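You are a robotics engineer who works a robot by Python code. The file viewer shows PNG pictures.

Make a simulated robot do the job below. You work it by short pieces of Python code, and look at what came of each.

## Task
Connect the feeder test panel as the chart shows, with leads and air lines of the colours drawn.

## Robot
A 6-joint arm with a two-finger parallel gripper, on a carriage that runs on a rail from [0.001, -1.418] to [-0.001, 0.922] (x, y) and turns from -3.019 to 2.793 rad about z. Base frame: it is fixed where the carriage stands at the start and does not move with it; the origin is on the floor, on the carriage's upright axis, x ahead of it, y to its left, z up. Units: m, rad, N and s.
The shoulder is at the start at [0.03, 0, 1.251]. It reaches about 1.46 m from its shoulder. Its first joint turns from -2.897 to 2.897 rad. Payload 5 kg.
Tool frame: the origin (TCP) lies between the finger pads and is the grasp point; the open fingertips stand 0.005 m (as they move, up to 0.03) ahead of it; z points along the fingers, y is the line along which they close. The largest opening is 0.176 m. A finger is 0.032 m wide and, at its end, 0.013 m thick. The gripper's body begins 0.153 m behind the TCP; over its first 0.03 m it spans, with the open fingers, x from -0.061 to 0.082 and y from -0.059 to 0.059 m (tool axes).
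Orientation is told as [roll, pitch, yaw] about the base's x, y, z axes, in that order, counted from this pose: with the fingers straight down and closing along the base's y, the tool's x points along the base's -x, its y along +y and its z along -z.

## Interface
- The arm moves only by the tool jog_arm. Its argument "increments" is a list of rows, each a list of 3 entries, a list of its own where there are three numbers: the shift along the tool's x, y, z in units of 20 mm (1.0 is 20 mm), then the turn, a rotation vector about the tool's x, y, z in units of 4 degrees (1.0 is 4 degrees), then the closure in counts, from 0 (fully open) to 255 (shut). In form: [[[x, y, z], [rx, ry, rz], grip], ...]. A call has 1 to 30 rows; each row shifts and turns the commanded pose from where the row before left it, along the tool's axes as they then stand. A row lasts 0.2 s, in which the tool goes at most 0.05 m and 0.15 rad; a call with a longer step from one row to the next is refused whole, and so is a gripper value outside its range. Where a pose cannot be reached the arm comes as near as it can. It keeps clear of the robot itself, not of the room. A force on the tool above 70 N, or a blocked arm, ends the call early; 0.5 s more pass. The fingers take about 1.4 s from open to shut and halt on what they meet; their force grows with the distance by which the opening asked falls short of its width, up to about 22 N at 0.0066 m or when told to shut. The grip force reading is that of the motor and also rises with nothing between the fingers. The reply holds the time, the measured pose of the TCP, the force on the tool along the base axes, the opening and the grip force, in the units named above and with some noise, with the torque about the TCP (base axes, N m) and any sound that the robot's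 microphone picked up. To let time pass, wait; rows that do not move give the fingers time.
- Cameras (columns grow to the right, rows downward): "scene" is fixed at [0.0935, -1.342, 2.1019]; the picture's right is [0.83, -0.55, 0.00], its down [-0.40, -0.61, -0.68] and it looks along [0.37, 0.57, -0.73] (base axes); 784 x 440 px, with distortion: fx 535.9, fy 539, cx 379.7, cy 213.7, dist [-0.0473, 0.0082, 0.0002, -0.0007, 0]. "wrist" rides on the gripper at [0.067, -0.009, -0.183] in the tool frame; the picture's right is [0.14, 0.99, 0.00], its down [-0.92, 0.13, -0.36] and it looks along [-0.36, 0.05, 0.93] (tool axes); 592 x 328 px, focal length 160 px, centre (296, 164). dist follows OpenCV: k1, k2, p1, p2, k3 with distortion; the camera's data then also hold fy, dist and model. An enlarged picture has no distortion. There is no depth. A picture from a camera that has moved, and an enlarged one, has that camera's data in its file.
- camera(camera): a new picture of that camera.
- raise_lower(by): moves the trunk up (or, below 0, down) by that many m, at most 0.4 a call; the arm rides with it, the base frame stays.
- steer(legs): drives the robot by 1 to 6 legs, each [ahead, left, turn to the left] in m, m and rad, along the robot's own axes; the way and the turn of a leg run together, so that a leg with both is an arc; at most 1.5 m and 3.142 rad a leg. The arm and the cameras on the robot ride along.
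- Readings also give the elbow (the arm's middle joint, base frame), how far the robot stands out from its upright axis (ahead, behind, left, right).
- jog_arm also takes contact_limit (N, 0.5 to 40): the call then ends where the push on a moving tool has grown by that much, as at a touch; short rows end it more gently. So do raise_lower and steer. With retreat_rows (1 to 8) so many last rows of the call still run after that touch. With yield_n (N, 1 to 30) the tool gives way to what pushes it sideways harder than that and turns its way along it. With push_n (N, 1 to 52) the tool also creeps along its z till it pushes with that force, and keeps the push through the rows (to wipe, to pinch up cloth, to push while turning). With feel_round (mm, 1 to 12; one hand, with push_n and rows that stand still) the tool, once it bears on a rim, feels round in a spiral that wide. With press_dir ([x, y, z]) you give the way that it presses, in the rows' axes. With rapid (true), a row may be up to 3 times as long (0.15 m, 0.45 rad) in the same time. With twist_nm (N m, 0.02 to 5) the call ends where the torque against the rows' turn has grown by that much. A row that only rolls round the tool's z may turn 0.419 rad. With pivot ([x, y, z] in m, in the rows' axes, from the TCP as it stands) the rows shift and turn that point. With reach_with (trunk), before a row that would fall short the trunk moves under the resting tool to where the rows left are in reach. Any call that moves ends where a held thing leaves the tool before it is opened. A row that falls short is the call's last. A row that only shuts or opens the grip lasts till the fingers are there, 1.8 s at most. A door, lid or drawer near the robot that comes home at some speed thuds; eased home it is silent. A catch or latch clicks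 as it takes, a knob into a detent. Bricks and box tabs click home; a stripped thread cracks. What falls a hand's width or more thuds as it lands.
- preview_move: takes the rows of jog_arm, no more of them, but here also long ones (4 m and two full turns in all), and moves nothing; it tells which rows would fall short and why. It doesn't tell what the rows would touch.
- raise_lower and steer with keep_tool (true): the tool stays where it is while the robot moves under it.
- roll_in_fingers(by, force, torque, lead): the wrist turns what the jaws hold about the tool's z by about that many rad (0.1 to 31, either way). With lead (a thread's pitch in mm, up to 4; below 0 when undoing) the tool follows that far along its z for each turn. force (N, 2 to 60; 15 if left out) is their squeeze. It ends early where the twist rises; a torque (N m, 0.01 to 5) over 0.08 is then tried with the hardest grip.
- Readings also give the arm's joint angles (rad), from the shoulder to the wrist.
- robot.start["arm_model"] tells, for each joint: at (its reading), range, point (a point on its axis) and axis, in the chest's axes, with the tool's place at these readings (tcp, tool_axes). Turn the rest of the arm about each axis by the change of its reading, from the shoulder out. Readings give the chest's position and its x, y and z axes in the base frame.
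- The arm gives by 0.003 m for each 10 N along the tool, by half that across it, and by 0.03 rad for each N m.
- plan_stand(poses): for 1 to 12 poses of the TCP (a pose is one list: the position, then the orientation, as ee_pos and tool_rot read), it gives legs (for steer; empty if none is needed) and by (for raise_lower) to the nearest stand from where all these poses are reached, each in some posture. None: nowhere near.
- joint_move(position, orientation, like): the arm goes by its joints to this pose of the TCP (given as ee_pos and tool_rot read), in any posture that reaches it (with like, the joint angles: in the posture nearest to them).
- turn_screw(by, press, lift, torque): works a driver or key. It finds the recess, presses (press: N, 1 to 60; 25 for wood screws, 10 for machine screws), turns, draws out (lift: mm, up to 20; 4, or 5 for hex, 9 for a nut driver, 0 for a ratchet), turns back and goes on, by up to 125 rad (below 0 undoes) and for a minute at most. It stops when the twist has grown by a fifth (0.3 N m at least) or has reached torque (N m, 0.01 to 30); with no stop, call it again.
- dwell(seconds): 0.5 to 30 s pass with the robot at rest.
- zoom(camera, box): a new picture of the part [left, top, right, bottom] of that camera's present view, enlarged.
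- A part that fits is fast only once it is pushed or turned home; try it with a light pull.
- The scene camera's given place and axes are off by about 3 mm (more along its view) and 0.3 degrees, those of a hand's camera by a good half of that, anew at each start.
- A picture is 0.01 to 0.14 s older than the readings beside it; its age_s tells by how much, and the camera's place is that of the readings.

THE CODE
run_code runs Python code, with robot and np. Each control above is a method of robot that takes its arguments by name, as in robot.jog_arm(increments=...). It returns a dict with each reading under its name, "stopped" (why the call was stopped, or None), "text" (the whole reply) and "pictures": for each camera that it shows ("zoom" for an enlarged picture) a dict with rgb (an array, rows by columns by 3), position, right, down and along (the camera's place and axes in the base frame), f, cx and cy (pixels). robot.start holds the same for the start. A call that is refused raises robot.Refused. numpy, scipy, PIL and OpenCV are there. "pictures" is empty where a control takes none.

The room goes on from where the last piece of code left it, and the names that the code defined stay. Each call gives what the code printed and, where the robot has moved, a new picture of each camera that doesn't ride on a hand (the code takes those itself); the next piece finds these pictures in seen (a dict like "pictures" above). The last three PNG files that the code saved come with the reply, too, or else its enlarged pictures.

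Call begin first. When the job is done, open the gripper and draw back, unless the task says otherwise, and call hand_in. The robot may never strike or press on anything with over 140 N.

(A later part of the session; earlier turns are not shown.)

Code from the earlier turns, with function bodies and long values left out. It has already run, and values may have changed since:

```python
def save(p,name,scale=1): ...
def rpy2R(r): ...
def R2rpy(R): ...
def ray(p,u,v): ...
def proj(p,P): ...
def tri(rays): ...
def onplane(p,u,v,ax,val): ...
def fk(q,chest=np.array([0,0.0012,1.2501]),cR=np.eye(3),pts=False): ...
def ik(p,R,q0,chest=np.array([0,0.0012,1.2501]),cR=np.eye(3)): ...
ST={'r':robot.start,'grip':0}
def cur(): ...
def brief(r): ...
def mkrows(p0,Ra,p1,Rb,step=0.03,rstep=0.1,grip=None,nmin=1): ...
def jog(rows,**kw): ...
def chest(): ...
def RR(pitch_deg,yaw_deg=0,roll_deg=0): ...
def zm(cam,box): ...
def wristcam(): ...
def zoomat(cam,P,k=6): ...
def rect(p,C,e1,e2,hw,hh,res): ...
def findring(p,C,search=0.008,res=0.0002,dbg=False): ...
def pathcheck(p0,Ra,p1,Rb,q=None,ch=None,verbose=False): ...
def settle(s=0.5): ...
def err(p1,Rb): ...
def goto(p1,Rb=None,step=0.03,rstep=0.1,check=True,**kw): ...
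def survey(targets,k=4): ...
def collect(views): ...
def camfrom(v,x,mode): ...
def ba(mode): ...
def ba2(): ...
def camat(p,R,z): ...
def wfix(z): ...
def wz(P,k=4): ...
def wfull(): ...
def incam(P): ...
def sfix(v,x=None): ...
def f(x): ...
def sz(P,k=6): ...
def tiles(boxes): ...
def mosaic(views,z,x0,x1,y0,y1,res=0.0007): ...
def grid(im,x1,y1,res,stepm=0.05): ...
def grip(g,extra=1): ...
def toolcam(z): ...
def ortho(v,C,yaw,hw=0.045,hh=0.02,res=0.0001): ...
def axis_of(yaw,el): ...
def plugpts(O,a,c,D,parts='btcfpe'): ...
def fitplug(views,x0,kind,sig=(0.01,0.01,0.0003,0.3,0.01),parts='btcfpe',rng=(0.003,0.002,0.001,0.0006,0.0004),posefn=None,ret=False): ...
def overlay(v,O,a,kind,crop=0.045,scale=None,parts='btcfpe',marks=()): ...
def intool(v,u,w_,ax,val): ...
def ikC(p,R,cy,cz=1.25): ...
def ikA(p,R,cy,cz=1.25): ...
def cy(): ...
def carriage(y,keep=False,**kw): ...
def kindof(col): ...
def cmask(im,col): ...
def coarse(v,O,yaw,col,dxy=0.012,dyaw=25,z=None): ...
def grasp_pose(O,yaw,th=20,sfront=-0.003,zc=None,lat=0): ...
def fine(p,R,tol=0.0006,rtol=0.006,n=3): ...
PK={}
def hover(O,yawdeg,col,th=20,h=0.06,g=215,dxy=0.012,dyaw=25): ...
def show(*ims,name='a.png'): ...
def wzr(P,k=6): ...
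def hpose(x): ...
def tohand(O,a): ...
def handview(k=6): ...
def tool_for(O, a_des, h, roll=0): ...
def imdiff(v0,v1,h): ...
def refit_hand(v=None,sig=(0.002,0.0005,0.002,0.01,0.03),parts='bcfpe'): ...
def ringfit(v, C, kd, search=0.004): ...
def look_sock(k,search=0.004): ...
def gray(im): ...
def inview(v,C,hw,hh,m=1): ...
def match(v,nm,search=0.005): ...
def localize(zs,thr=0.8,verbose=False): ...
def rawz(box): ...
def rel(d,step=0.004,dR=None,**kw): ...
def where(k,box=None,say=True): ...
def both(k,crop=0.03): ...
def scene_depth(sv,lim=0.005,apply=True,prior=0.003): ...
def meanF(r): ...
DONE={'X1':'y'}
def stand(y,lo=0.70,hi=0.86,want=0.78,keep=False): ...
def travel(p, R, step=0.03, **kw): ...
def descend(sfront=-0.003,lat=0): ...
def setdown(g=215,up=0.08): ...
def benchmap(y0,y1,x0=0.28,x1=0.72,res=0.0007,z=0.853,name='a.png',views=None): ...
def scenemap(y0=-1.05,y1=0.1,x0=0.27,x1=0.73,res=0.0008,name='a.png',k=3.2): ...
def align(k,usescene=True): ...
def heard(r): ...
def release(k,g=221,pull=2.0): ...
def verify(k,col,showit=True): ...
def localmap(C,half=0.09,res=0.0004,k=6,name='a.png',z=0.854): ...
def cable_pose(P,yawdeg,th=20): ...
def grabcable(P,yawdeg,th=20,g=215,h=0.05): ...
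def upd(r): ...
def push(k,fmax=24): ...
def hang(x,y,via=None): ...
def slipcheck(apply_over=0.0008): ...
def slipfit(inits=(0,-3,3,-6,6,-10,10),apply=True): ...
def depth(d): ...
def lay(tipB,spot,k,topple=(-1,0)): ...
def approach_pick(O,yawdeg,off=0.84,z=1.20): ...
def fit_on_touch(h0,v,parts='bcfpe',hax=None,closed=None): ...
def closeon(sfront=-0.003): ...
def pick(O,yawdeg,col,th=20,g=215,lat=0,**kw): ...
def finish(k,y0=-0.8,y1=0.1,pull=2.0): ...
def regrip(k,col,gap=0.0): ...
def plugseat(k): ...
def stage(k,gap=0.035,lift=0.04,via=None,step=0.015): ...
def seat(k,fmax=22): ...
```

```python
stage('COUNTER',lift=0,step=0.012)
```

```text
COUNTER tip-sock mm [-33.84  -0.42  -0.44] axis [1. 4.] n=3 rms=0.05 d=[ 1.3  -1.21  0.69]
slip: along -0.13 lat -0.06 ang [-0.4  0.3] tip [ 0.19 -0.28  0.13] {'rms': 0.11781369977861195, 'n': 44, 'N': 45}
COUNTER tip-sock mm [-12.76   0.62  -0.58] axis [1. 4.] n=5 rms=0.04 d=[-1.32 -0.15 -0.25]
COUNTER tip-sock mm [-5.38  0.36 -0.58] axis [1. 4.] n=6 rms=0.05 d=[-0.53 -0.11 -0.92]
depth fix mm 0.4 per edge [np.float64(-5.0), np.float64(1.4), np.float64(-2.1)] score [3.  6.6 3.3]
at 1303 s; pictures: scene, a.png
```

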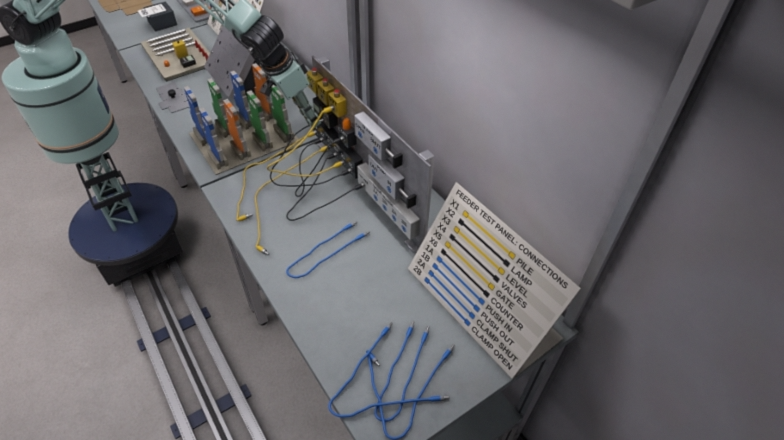

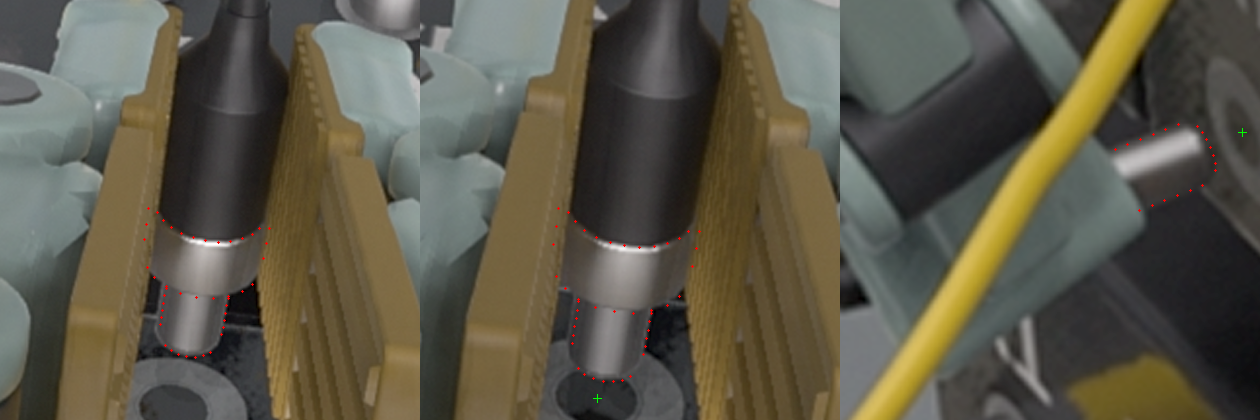

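```python
finish('COUNTER',y0=-0.6)
```

```text
COUNTER tip-sock mm [-1.45 -0.59 -0.06] axis [1. 3.] n=6 rms=0.04 d=[ 0.41 -0.34  0.  ]
COUNTER tip-sock mm [-1.47 -0.59 -0.12] axis [1. 3.] n=6 rms=0.04 d=[ 0.39 -0.37  0.04]
COUNTER tip-sock mm [ 2.73  0.24 -0.13] axis [ 2. -5.] n=8 rms=0.05 d=[-0.47 -0.23  0.4 ]
push True [-0.64 -0.23 -1.63]
COUNTER tip-sock mm [ 5.33  0.25 -0.21] axis [ 2. -5.] n=8 rms=0.04 d=[-0.79 -1.02  0.39]
push False [-3.84  0.59 -0.62]
   >> 1314.9 heard: snap
COUNTER tip-sock mm [14.68 -0.08 -0.34] axis [  3. -13.] n=8 rms=0.04 d=[0.68 0.24 0.69]
forces [[-2.7, 0.1, -0.3], [-7.6, 1.0, -0.9], [-12.0, 2.0, -0.8], [-9.4, 1.5, 0.7], [-15.6, 2.9, 0.1]]
pushed True
COUNTER tip-sock mm [14.61 -0.01 -0.17] axis [1. 3.] n=8 rms=0.03 d=[0.48 0.24 0.71]
pull test [-7.0, -1.9, 1.8, 5.4]
COUNTER seat mm [-0.2 -0.   0. ] [-0.1 -1. ] {'rms': 0.09753898771459538, 'n': 35, 'N': 35} 4
released True
at 1329 s; pictures: scene, a.png, m.png
```

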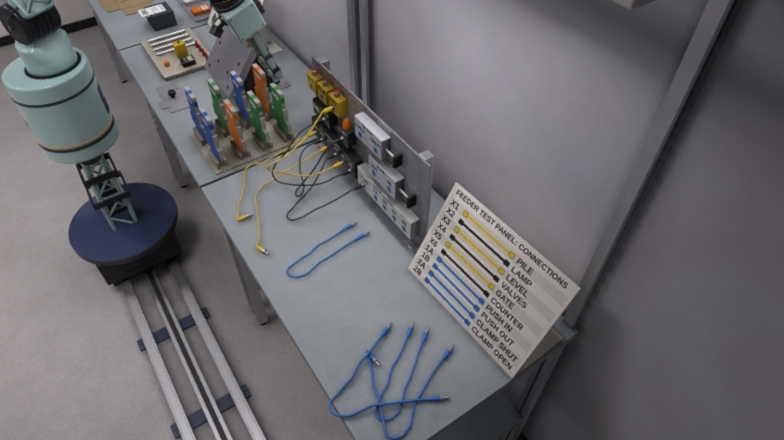

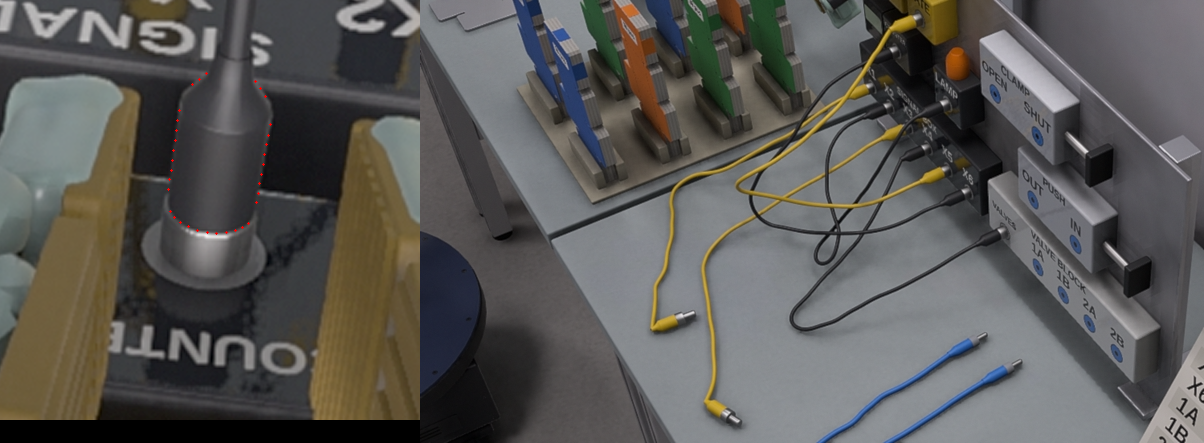

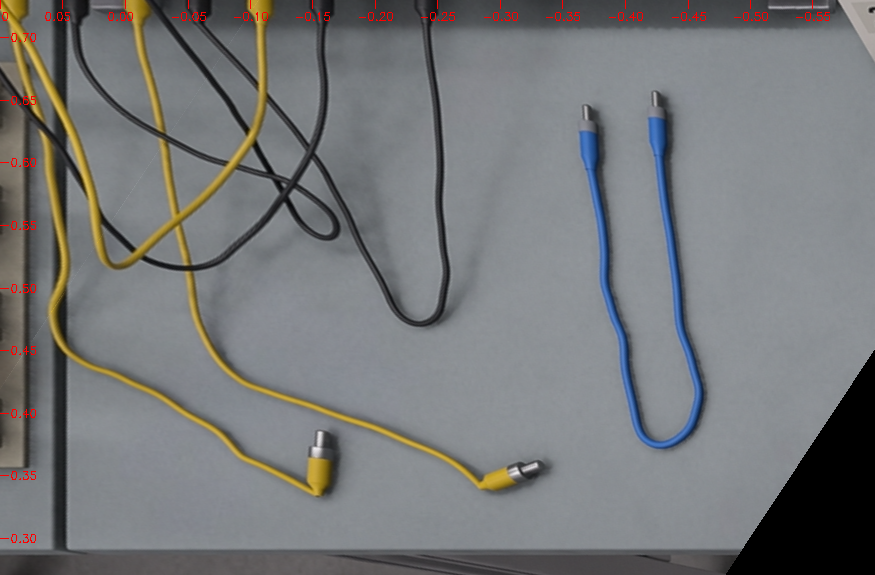

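```python
goto([0.45,-0.15,1.26],RR(20))
approach_pick([0.354,-0.320],-70,off=0.88,z=1.20)
if pick([0.354,-0.320],-70,'y'):
    rel([0.0,0.02,0.07],step=0.008); goto([0.36,-0.24,1.05],RR(20,0),step=0.012,check=False)
    carriage(cy()+0.21); settle(); brief(ST['r']); s1=sz([0.5,-0.08,1.0],3.2)
    goto([0.45,-0.01,1.14],RR(20),step=0.01); settle(); s2=sz([0.5,-0.08,1.0],3.2); show(s1['rgb'],s2['rgb'],name='c.png'); brief(ST['r'])
```

```text
stand 0.88 [1.232, 0.654, 0.0, 1.604, 0.012, 0.534, -0.017]
plug [ 0.3537 -0.3244  0.855 ] yaw -69.6 el -0.1 score 0.97 {'rms': 0.10544771625425385, 'n': 66, 'N': 69}
refit [ 0.3535 -0.3254  0.8551] [-69.7  -0.1] {'rms': 0.07626670212520308, 'n': 58, 'N': 69}
down True [0.4 0.8 1.1] [0.08, 0.1, 0.26]
open: front corner -2.8 lateral -0.3 side -0.1 {'rms': 0.03326524095177166, 'n': 52, 'N': 63}
closed 0.014 21.8 [-0.26, 0.11, -0.13]
in hand [-0.017   0.0007  0.0348] [ 0.  19.9] front corner -2.9 {'rms': 0.06449234249219991, 'n': 43, 'N': 45}
t=1354.1 p=[0.3609, -0.0271, 1.0511] rot=[-0.006, -0.346, 0.002] F=[0.2, -0.3, -0.7] T=[-0.01, 0.02, 0.01] w=0.014 gf=21.8 stop=None ['mean force: [0.0, 0.24, 0.31]']
t=1358.2 p=[0.4494, -0.0102, 1.1386] rot=[0.001, -0.349, -0.001] F=[0.6, 0.2, -1.1] T=[-0.04, 0.03, 0.03] w=0.014 gf=22.0 stop=None ['mean force: [-0.09, -0.15, 0.09]']
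at 1358 s; pictures: scene, p.png, c.png
```

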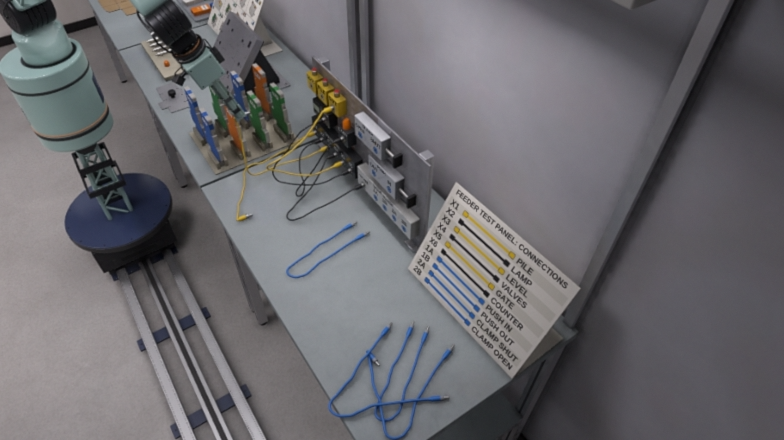

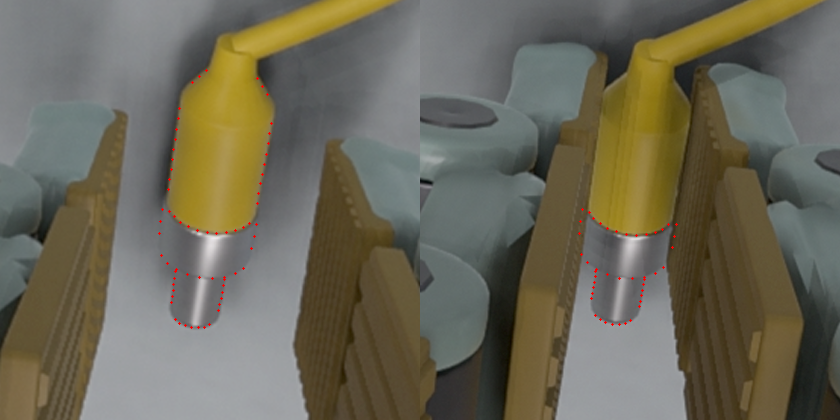

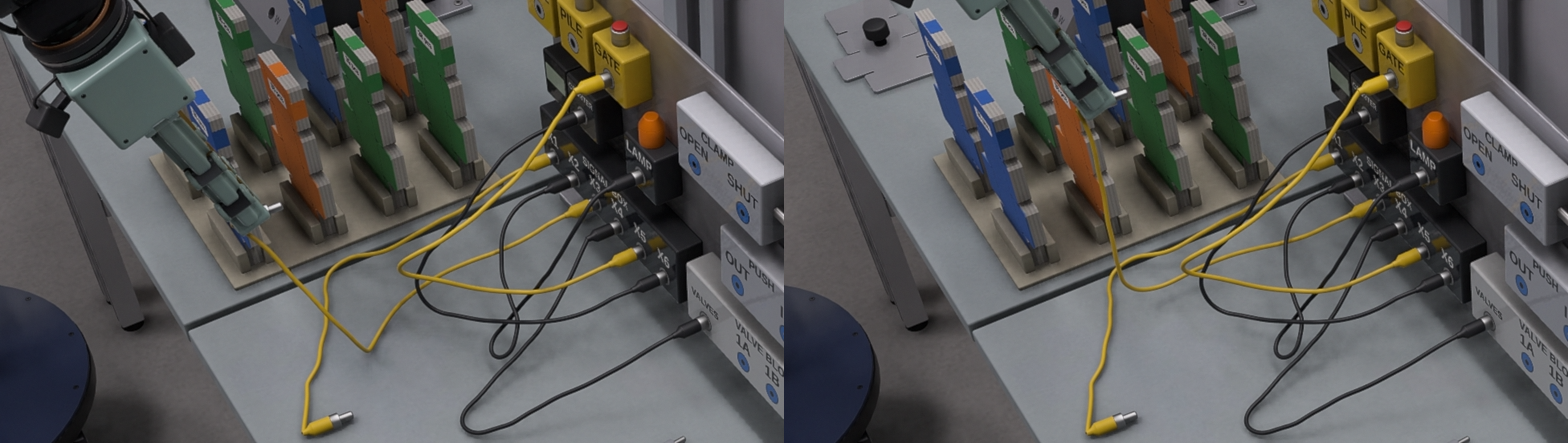

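```python
stage('LEVEL',lift=0,step=0.01); brief(ST['r']); save(sz([0.55,-0.08,1.02],3.5),'c.png')
```

```text
LEVEL tip-sock mm [-34.71  -0.37   1.06] axis [ 2. -2.] n=3 rms=0.05 d=[ 0.22 -1.43  0.08]
slip: along -1.1 lat -0.22 ang [-0.1  0.1] tip [ 1.07 -0.3  -0.3 ] {'rms': 0.19308312533558225, 'n': 44, 'N': 45}
LEVEL tip-sock mm [-12.6   -0.45  -0.79] axis [ 2. -5.] n=5 rms=0.07 d=[ 0.32 -0.15  0.56]
LEVEL tip-sock mm [-4.3   0.29  0.43] axis [-0. -6.] n=4 rms=0.06 d=[ 0.34 -0.9  -0.88]
depth fix mm 2.5 per edge [np.float64(-5.0), np.float64(2.8), np.float64(-2.5)] score [3.8 6.4 3.4]
t=1367.9 p=[0.662, -0.007, 1.1528] rot=[-0.002, -0.342, 0.0] F=[-0.5, -0.1, -0.2] T=[-0.01, 0.02, 0.01] w=0.014 gf=21.3 stop=None ['mean force: [0.22, 0.05, -0.33]']
at 1368 s; pictures: scene, a.png, c.png
```

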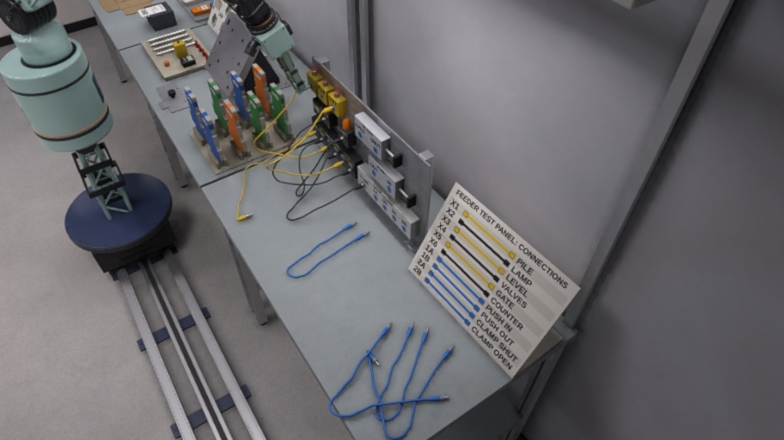

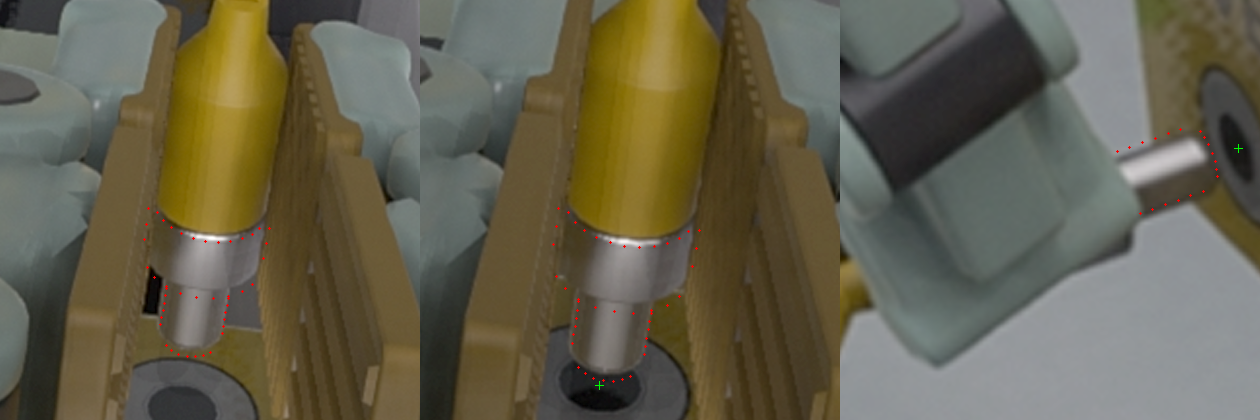

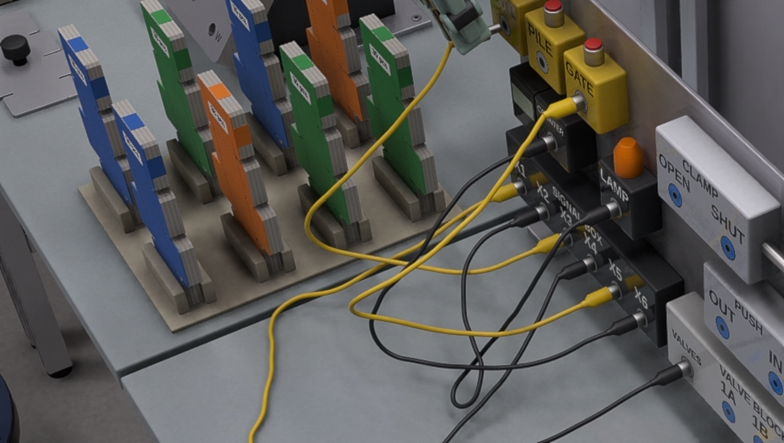

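```python
rel([-0.002,0,0]); settle()
im=slipfit((0,2)); e,ax,info=where('LEVEL'); a,b=both('LEVEL'); scene_depth(PK['last'][1],apply=False); show(im,b)
```

```text
0 [-1.11 -0.17] [-0.1  0. ] {'rms': 0.15194378480563617, 'n': 44, 'N': 45} 27.5
2 [-1.08 -0.17] [-0.1  0.2] {'rms': 0.1802648222658718, 'n': 44, 'N': 45} 27.5
LEVEL tip-sock mm [-7.63  0.3   0.28] axis [ 0. -8.] n=4 rms=0.06 d=[-0.04 -1.73 -0.16]
depth fix mm 0.5 per edge [np.float64(0.9), np.float64(2.5), np.float64(-0.2)] score [6.8 3.6 4.9]
at 1369 s; pictures: scene, a.png
```

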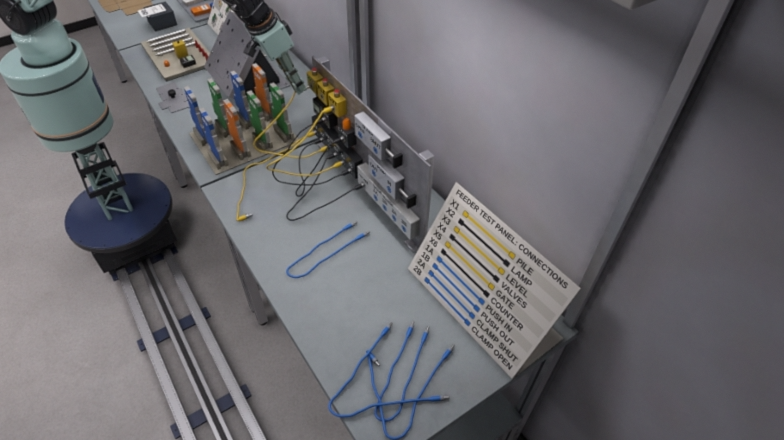

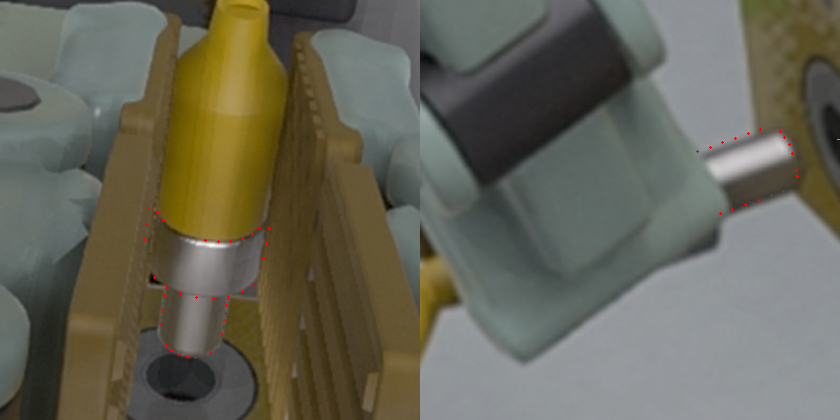

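```python
depth(0.0009); e,ax,info=where('LEVEL'); rel([-e[0]-0.005,-e[1],-e[2]]); settle(); PK['e']=where('LEVEL')[0]
finish('LEVEL',y0=-0.6)
```

```text
LEVEL tip-sock mm [-7.03  0.33 -0.38] axis [ 0. -8.] n=4 rms=0.06 d=[-0.04 -1.73 -0.16]
LEVEL tip-sock mm [-5.4  -0.74 -0.51] axis [ 0. -7.] n=4 rms=0.07 d=[-0.24 -0.8   0.48]
LEVEL tip-sock mm [-2.6  -0.21  0.43] axis [ 2. -7.] n=4 rms=0.08 d=[-0.31 -0.09  0.65]
LEVEL tip-sock mm [-2.    0.67 -0.69] axis [ 0. -6.] n=4 rms=0.05 d=[ 0.84 -1.2  -0.84]
LEVEL tip-sock mm [ 5.8  -0.04 -0.22] axis [-0. -8.] n=4 rms=0.05 d=[ 0.59 -0.31 -0.39]
push False [-2.91  0.68  1.56]
   >> 1379.9 heard: snap
LEVEL tip-sock mm [13.79 -0.09 -0.19] axis [ -2. -19.] n=4 rms=0.07 d=[ 0.49  0.68 -0.21]
forces [[-3.7, -0.9, 0.3], [-7.9, -0.0, 1.0], [-10.7, -0.6, 0.4], [-11.2, 0.4, 0.7], [-17.4, 0.1, -0.0]]
pushed True
LEVEL tip-sock mm [13.85  0.2  -0.08] axis [-5.  1.] n=4 rms=0.06 d=[ 0.72  0.64 -0.39]
pull test [-4.0, -0.8, 1.9, 6.8]
LEVEL seat mm [-0.5 -0.1  0. ] [-0.4 -0.4] {'rms': 0.021079612476612494, 'n': 35, 'N': 35} 1
released True
at 1393 s; pictures: scene, a.png, m.png
```

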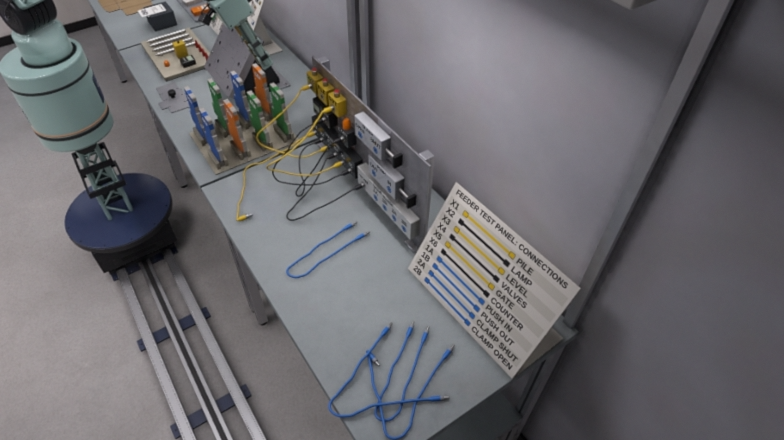

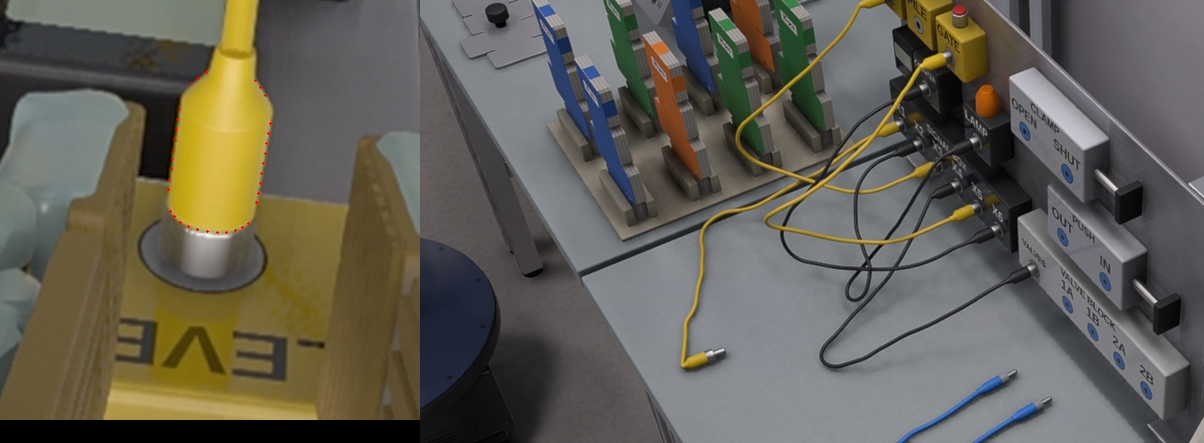

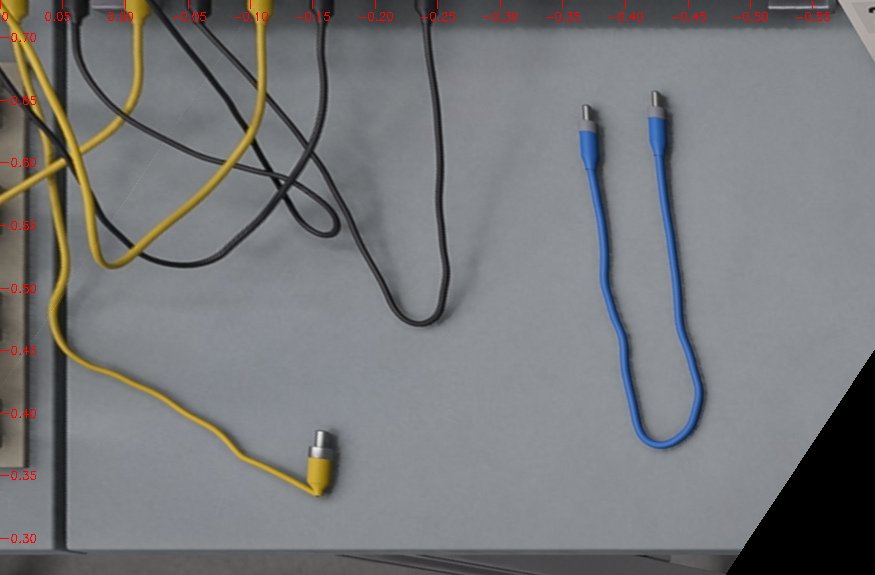

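```python
goto([0.40,-0.08,1.26],RR(20)); carriage(0.68,keep=True); goto([0.35,-0.11,1.12],RR(20,68))
im=grabcable([0.358,-0.098],67)
rel([0,0,0.004]); rel([-0.018,0.05,0],step=0.004); setdown(up=0.15)
goto([0.36,-0.08,1.25],RR(20,0)); settle(); localmap([0.36,-0.11],half=0.08);
```

```text
touch True [-0.8 -1.1  1. ]
closed 0.0024 21.8
set down True [ 0.3404 -0.046   0.8822]
at 1424 s; pictures: scene, a.png
```

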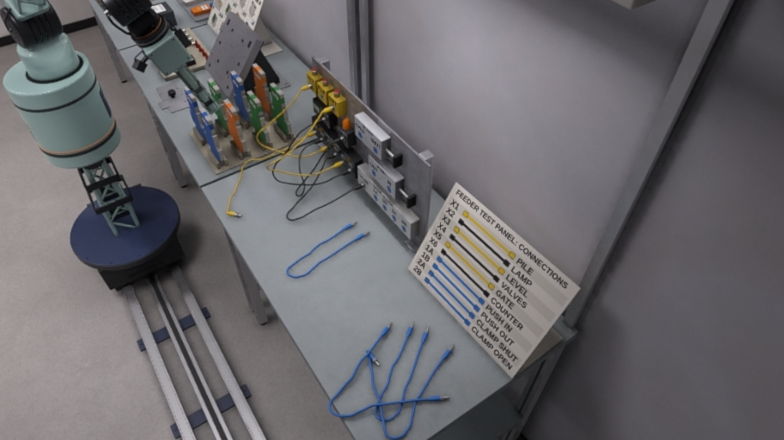

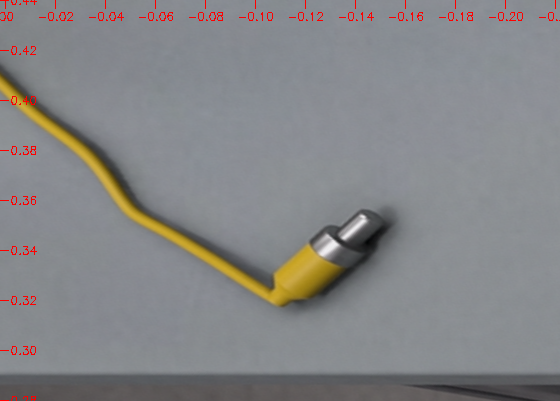

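```python
approach_pick([0.343,-0.137],-50,off=0.88,z=1.20)
if pick([0.343,-0.137],-50,'y'):
    rel([0.0,0.0,0.08],step=0.008); goto([0.36,-0.09,1.10],RR(20,0),step=0.012,check=False)
    goto([0.48,-0.077,1.19],RR(20),step=0.01); settle(); brief(ST['r'])
    stage('PILE',lift=0,step=0.01); brief(ST['r']); save(sz([0.55,-0.08,1.02],3.5),'c.png')
```

```text
stand 0.88 [1.3, 0.651, 0.0, 1.614, 0.267, 0.567, -0.62]
plug [ 0.3449 -0.1403  0.855 ] yaw -48.5 el -0.2 score 0.96 {'rms': 0.10861630104104292, 'n': 67, 'N': 69}
refit [ 0.3438 -0.1402  0.8547] [-48.7  -0.2] {'rms': 0.07853947134671282, 'n': 62, 'N': 69}
down True [-0.   0.2  1.6] [-0.22, 0.21, 0.01]
open: front corner -2.3 lateral 1.0 side -0.1 {'rms': 0.061840301476150286, 'n': 55, 'N': 63}
closed 0.0138 21.7 [0.23, -0.08, 0.41]
in hand [-0.0165  0.0005  0.0347] [-0.1 20.1] front corner -2.4 {'rms': 0.12855491726992216, 'n': 45, 'N': 45}
t=1449.2 p=[0.4809, -0.0764, 1.1925] rot=[0.001, -0.355, -0.004] F=[0.7, 0.0, -0.7] T=[0.01, 0.02, 0.05] w=0.0138 gf=21.9 stop=None ['mean force: [0.1, -0.04, -0.07]']
PILE tip-sock mm [-34.97  -1.83   0.69] axis [-2.  0.] n=5 rms=0.03 d=[ 0.23 -1.3   0.33]
slip: along 0.12 lat -0.12 ang [-0.1  0.4] tip [-0.03 -0.17  0.29] {'rms': 0.13365680209801814, 'n': 44, 'N': 45}
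PILE tip-sock mm [-12.03   0.04  -0.25] axis [-3.  0.] n=2 rms=0.02 d=[ 0.97 -0.9   0.99]
PILE tip-sock mm [-5.38 -0.12  0.91] axis [-3.  0.] n=1 rms=0.0 d=[-0.47 -1.26  0.16]
depth fix mm 1.7 per edge [np.float64(-5.0), np.float64(2.4), np.float64(-0.5)] score [3.7 6.7 3.5]
t=1457.8 p=[0.662, -0.0768, 1.1519] rot=[0.004, -0.351, -0.003] F=[0.8, -0.2, -0.8] T=[0.01, 0.02, -0.04] w=0.0138 gf=21.0 stop=None ['mean force: [-0.21, -0.39, -0.1]']
at 1458 s; pictures: scene, p.png, a.png, c.png
```

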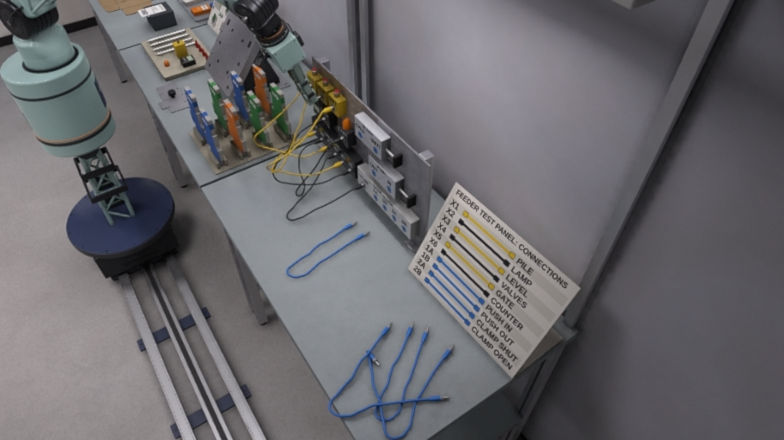

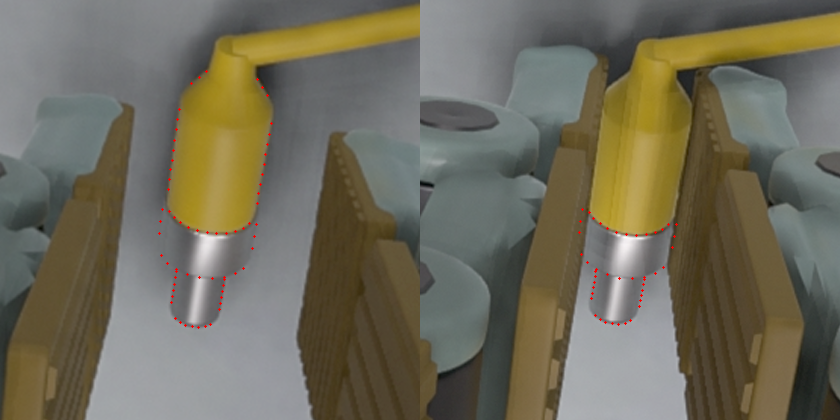

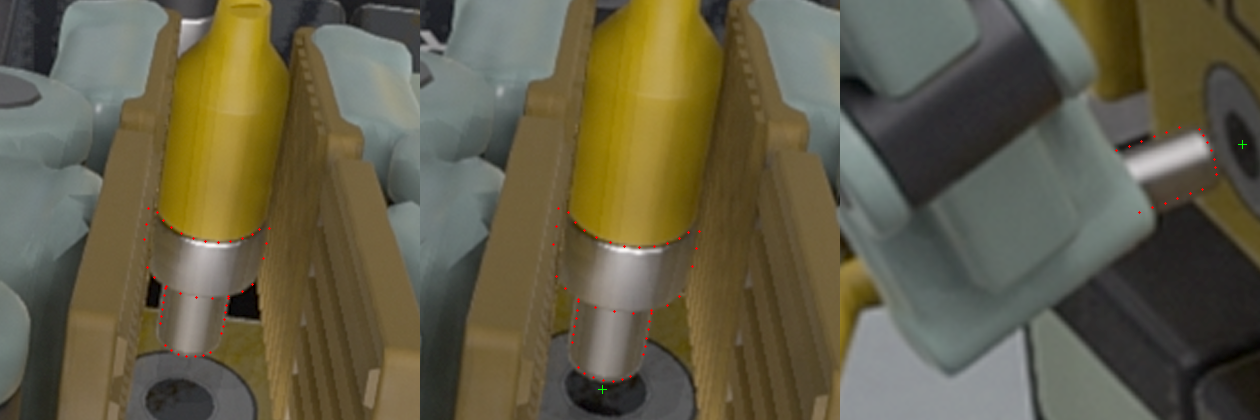

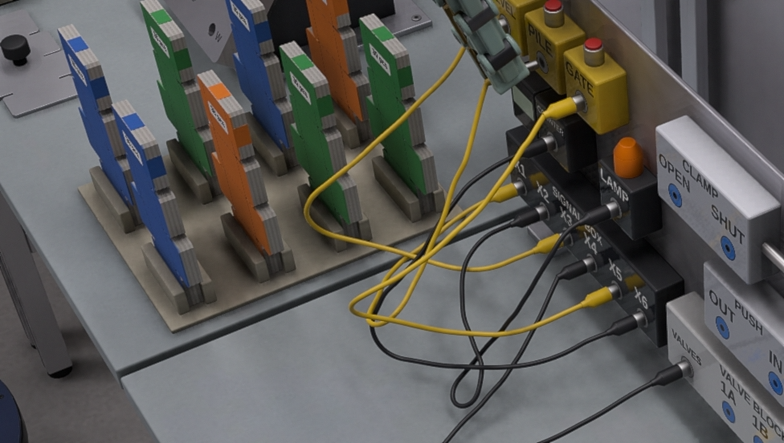

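```python
BOXW=[90,55,442,250]
for thr in (0.8,0.65,0.5):
    print(thr,localize([rawz(BOXW)],thr=thr)[2])
localize.__defaults__=(0.62,False)
PK['e']=where('PILE')[0]; a,b=both('PILE'); scene_depth(PK['last'][1],apply=False); show(a,b,rawz(BOXW)['rgb'])
```

```text
0.8 {'n': 4, 'rms': 0.04, 'd': array([ 0.12, -1.66, -0.63]), 'dr': array([ 0.7, -0.2,  0.2]), 'names': ['OUTl', 'OPENr', 'OPENl', 'LAMPl']}
0.65 {'n': 11, 'rms': 0.07, 'd': array([ 0.12, -1.59, -0.64]), 'dr': array([ 0.5, -0.5,  0. ]), 'names': ['1Al', 'X4l', 'X2l', 'X1l', 'OUTr', 'OUTl', 'OPENr', 'OPENl', 'GATEl', 'LAMPl', 'SB2']}
0.5 {'n': 21, 'rms': 0.14, 'd': array([ 0.08, -1.6 , -0.69]), 'dr': array([ 0.4, -1.1, -0. ]), 'names': ['2Ar', '1Br', '1Bl', '1Ar', '1Al', 'X6l', 'X4l', 'X3l', 'X2l', 'X1l', 'OUTr', 'OUTl', 'OPENr', 'OPENl', 'PILEl', 'GATEl', 'LAMPl', 'SB1', 'SB2', 'VB1', 'VB2']}
PILE tip-sock mm [-4.83 -0.43  0.14] axis [-3.  1.] n=15 rms=0.12 d=[ 0.05 -1.6  -0.65]
depth fix mm -0.5 per edge [np.float64(-0.5), np.float64(0.5), np.float64(-1.4)] score [4.  6.3 4.4]
at 1458 s; pictures: a.png
```

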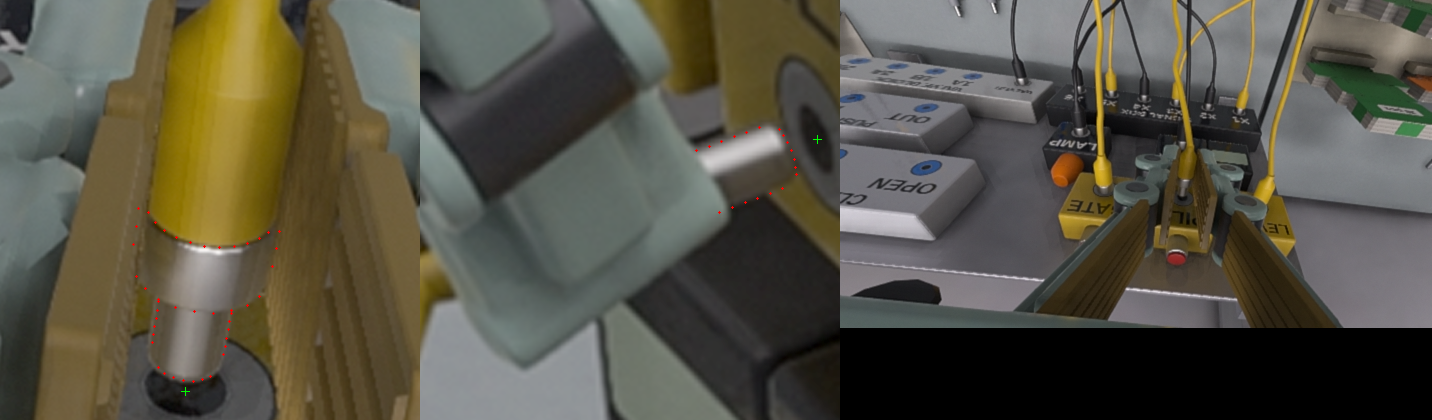

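```python
depth(-0.0005); PK['e']=where('PILE')[0]
finish('PILE',y0=-1.05)
```

```text
PILE tip-sock mm [-5.13 -0.43  0.49] axis [-3.  1.] n=14 rms=0.11 d=[ 0.1  -1.56 -0.66]
PILE tip-sock mm [-2.11  0.02 -0.97] axis [-3.  1.] n=13 rms=0.12 d=[0.41 0.21 0.58]
PILE tip-sock mm [-2.18 -0.05  0.  ] axis [-2.  1.] n=13 rms=0.08 d=[ 0.04 -0.41 -0.05]
PILE tip-sock mm [ 4.92  0.21 -0.13] axis [-1. -4.] n=12 rms=0.06 d=[ 0.18 -0.44  0.72]
push False [-4.7   1.31 -0.35]
   >> 1467.2 heard: snap
PILE tip-sock mm [14.12 -0.2  -0.11] axis [ -0. -12.] n=11 rms=0.09 d=[-0.3  -0.64 -0.43]
forces [[-5.1, 1.7, -1.0], [-9.9, 2.7, -1.6], [-8.1, 1.0, -1.6], [-12.4, 2.4, -2.5]]
pushed True
PILE tip-sock mm [14.07  0.   -0.03] axis [-4.  3.] n=11 rms=0.08 d=[-0.35 -0.44 -0.55]
pull test [-3.4, 1.7, 5.0]
PILE seat mm [-0.3 -0.1  0. ] [-0.4 -0.5] {'rms': 0.08491474170789452, 'n': 35, 'N': 35} 13
released True
at 1479 s; pictures: scene, a.png, m.png
```

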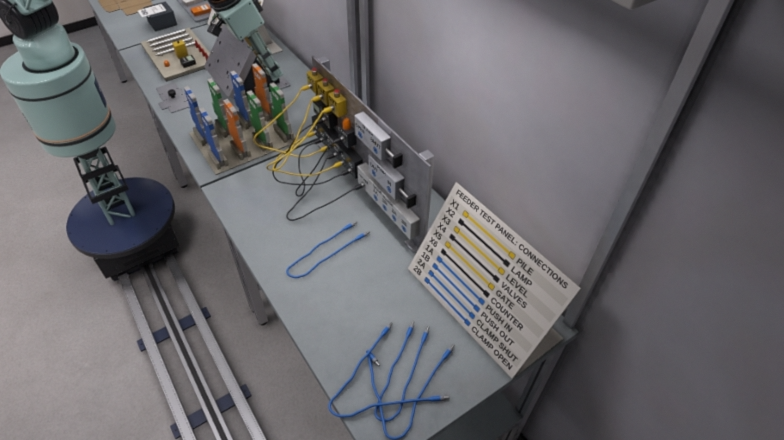

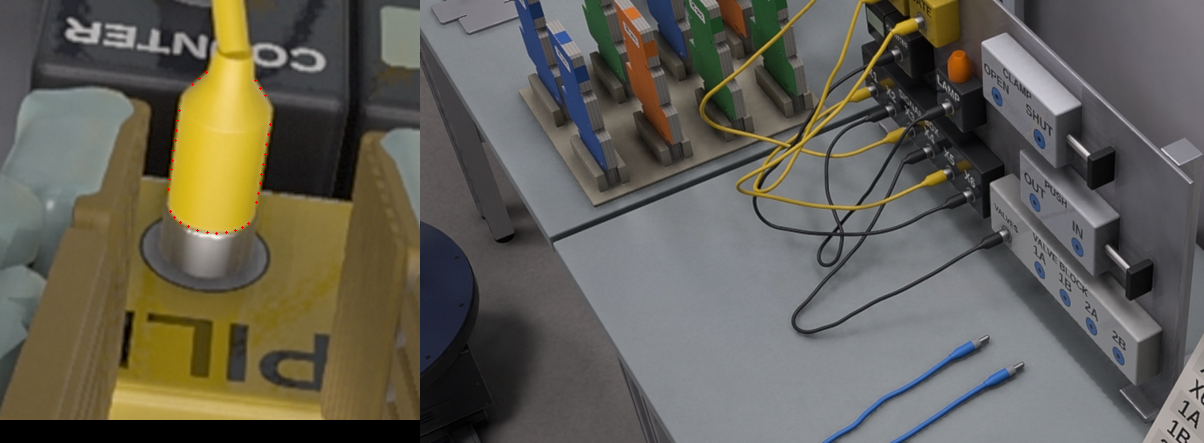

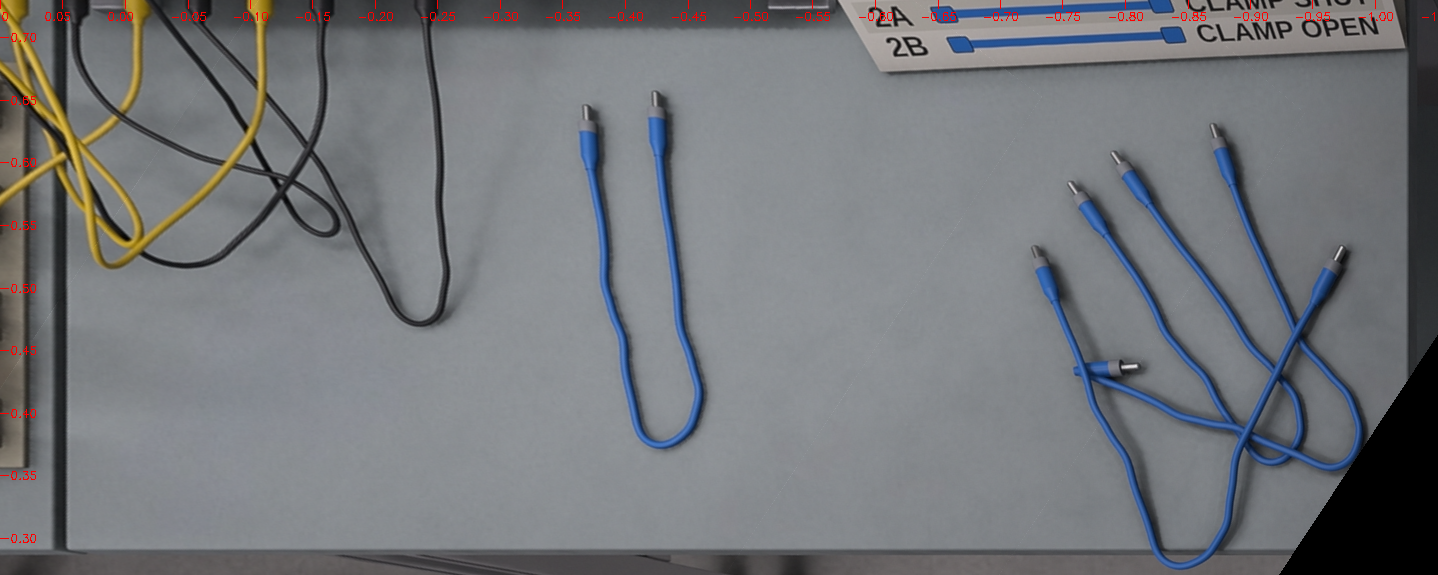

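```python
print(DONE)
approach_pick([0.643,-0.424],1,off=0.80,z=1.24)
if pick([0.643,-0.424],1,'b'):
    s1,w=hang(0.47,-0.30,via=[[0.57,-0.42,1.15],[0.56,-0.41,1.38],[0.54,-0.40,1.46]])
```

```text
{'X1': 'y', 'VALVES': 'k', 'X4': 'k', 'X3': 'y', 'X6': 'k', 'X5': 'y', 'LAMP': 'k', 'X2': 'k', 'GATE': 'y', 'COUNTER': 'k', 'LEVEL': 'y', 'PILE': 'y'}
stand 0.8 [1.04, 0.78, 0.0, 1.251, 0.368, 0.965, -1.246]
plug [ 0.6433 -0.4275  0.8539] yaw 2.9 el 0.0 score 0.99 {'rms': 0.09118613278733176, 'n': 68, 'N': 69}
refit [ 0.6421 -0.4266  0.8536] [ 3.  -0.2] {'rms': 0.008818003833597902, 'n': 66, 'N': 69}
down True [0.8 0.7 1.3] [0.12, -0.29, 0.63]
open: front corner -2.0 lateral -0.1 side -0.2 {'rms': 0.020276418530745324, 'n': 65, 'N': 69}
closed 0.0121 21.7 [0.15, -0.08, 0.02]
in hand [-0.0158  0.0008  0.0355] [ 0.1 20.1] front corner -2.0 {'rms': 0.11649447527568474, 'n': 43, 'N': 45}
at 1515 s; pictures: scene, p.png, a.png
```

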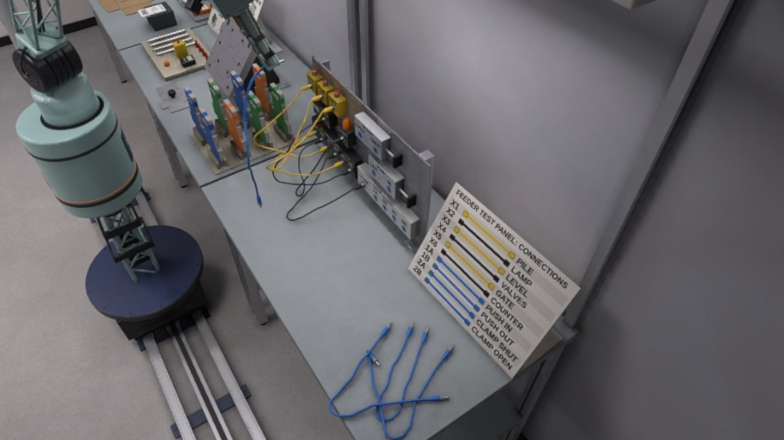

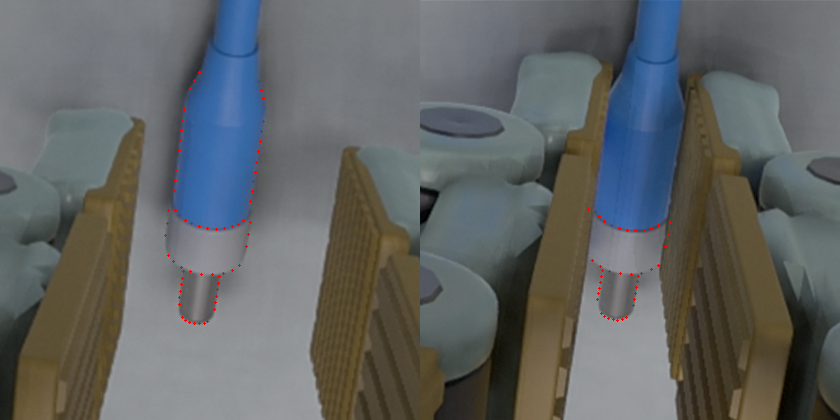

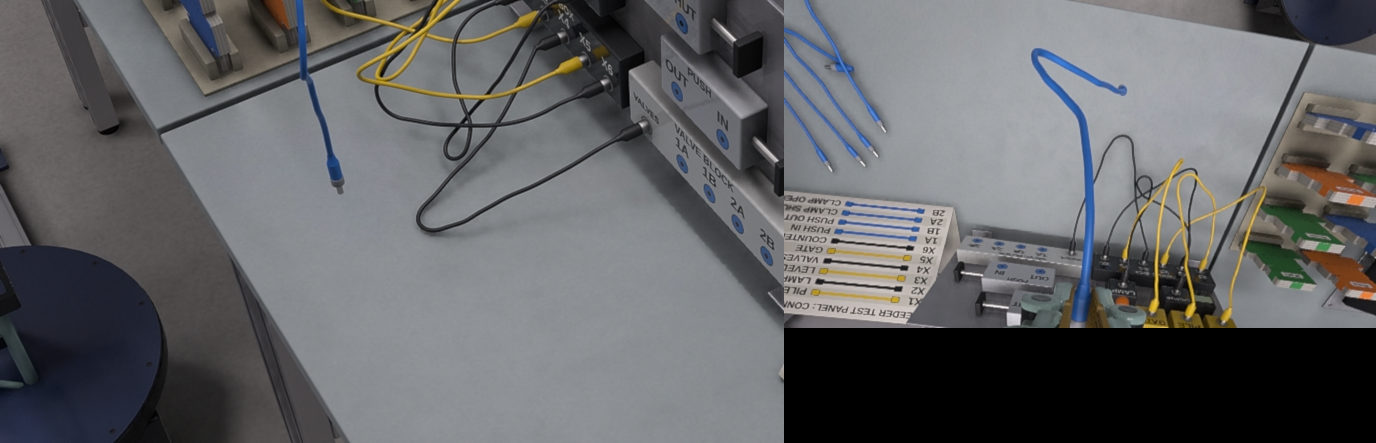

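```python
tipB,e=tri([ray(s1,341,194),ray(w,1123-784,89)]); print(tipB,e)
lay(tipB,[0.395,-0.14],'1A',topple=(-0.4,-1))
stage('1A',lift=0); save(sz([0.5,-0.28,0.9],3),'c.png')
```

```text
[ 0.388  -0.2648  0.9756] [0.000407970463278216, 0.00040797046327832386]
1A tip-sock mm [-34.27   0.02  -1.55] axis [5. 2.] n=9 rms=0.04 d=[0.04 0.78 0.68]
slip: along 0.1 lat -0.1 ang [-0.1 -0.1] tip [-0.1  -0.14  0.  ] {'rms': 0.05608065852384572, 'n': 44, 'N': 45}
1A tip-sock mm [-12.    -0.03   0.64] axis [4. 1.] n=10 rms=0.04 d=[-0.58 -0.66  0.28]
1A tip-sock mm [-5.35 -0.6  -0.21] axis [4. 1.] n=8 rms=0.04 d=[-0.23 -0.93  0.83]
depth fix mm 2.1 per edge [np.float64(-5.0), np.float64(2.0), np.float64(-2.7)] score [1.3 6.1 2.9]
at 1550 s; pictures: scene, a.png, c.png
```

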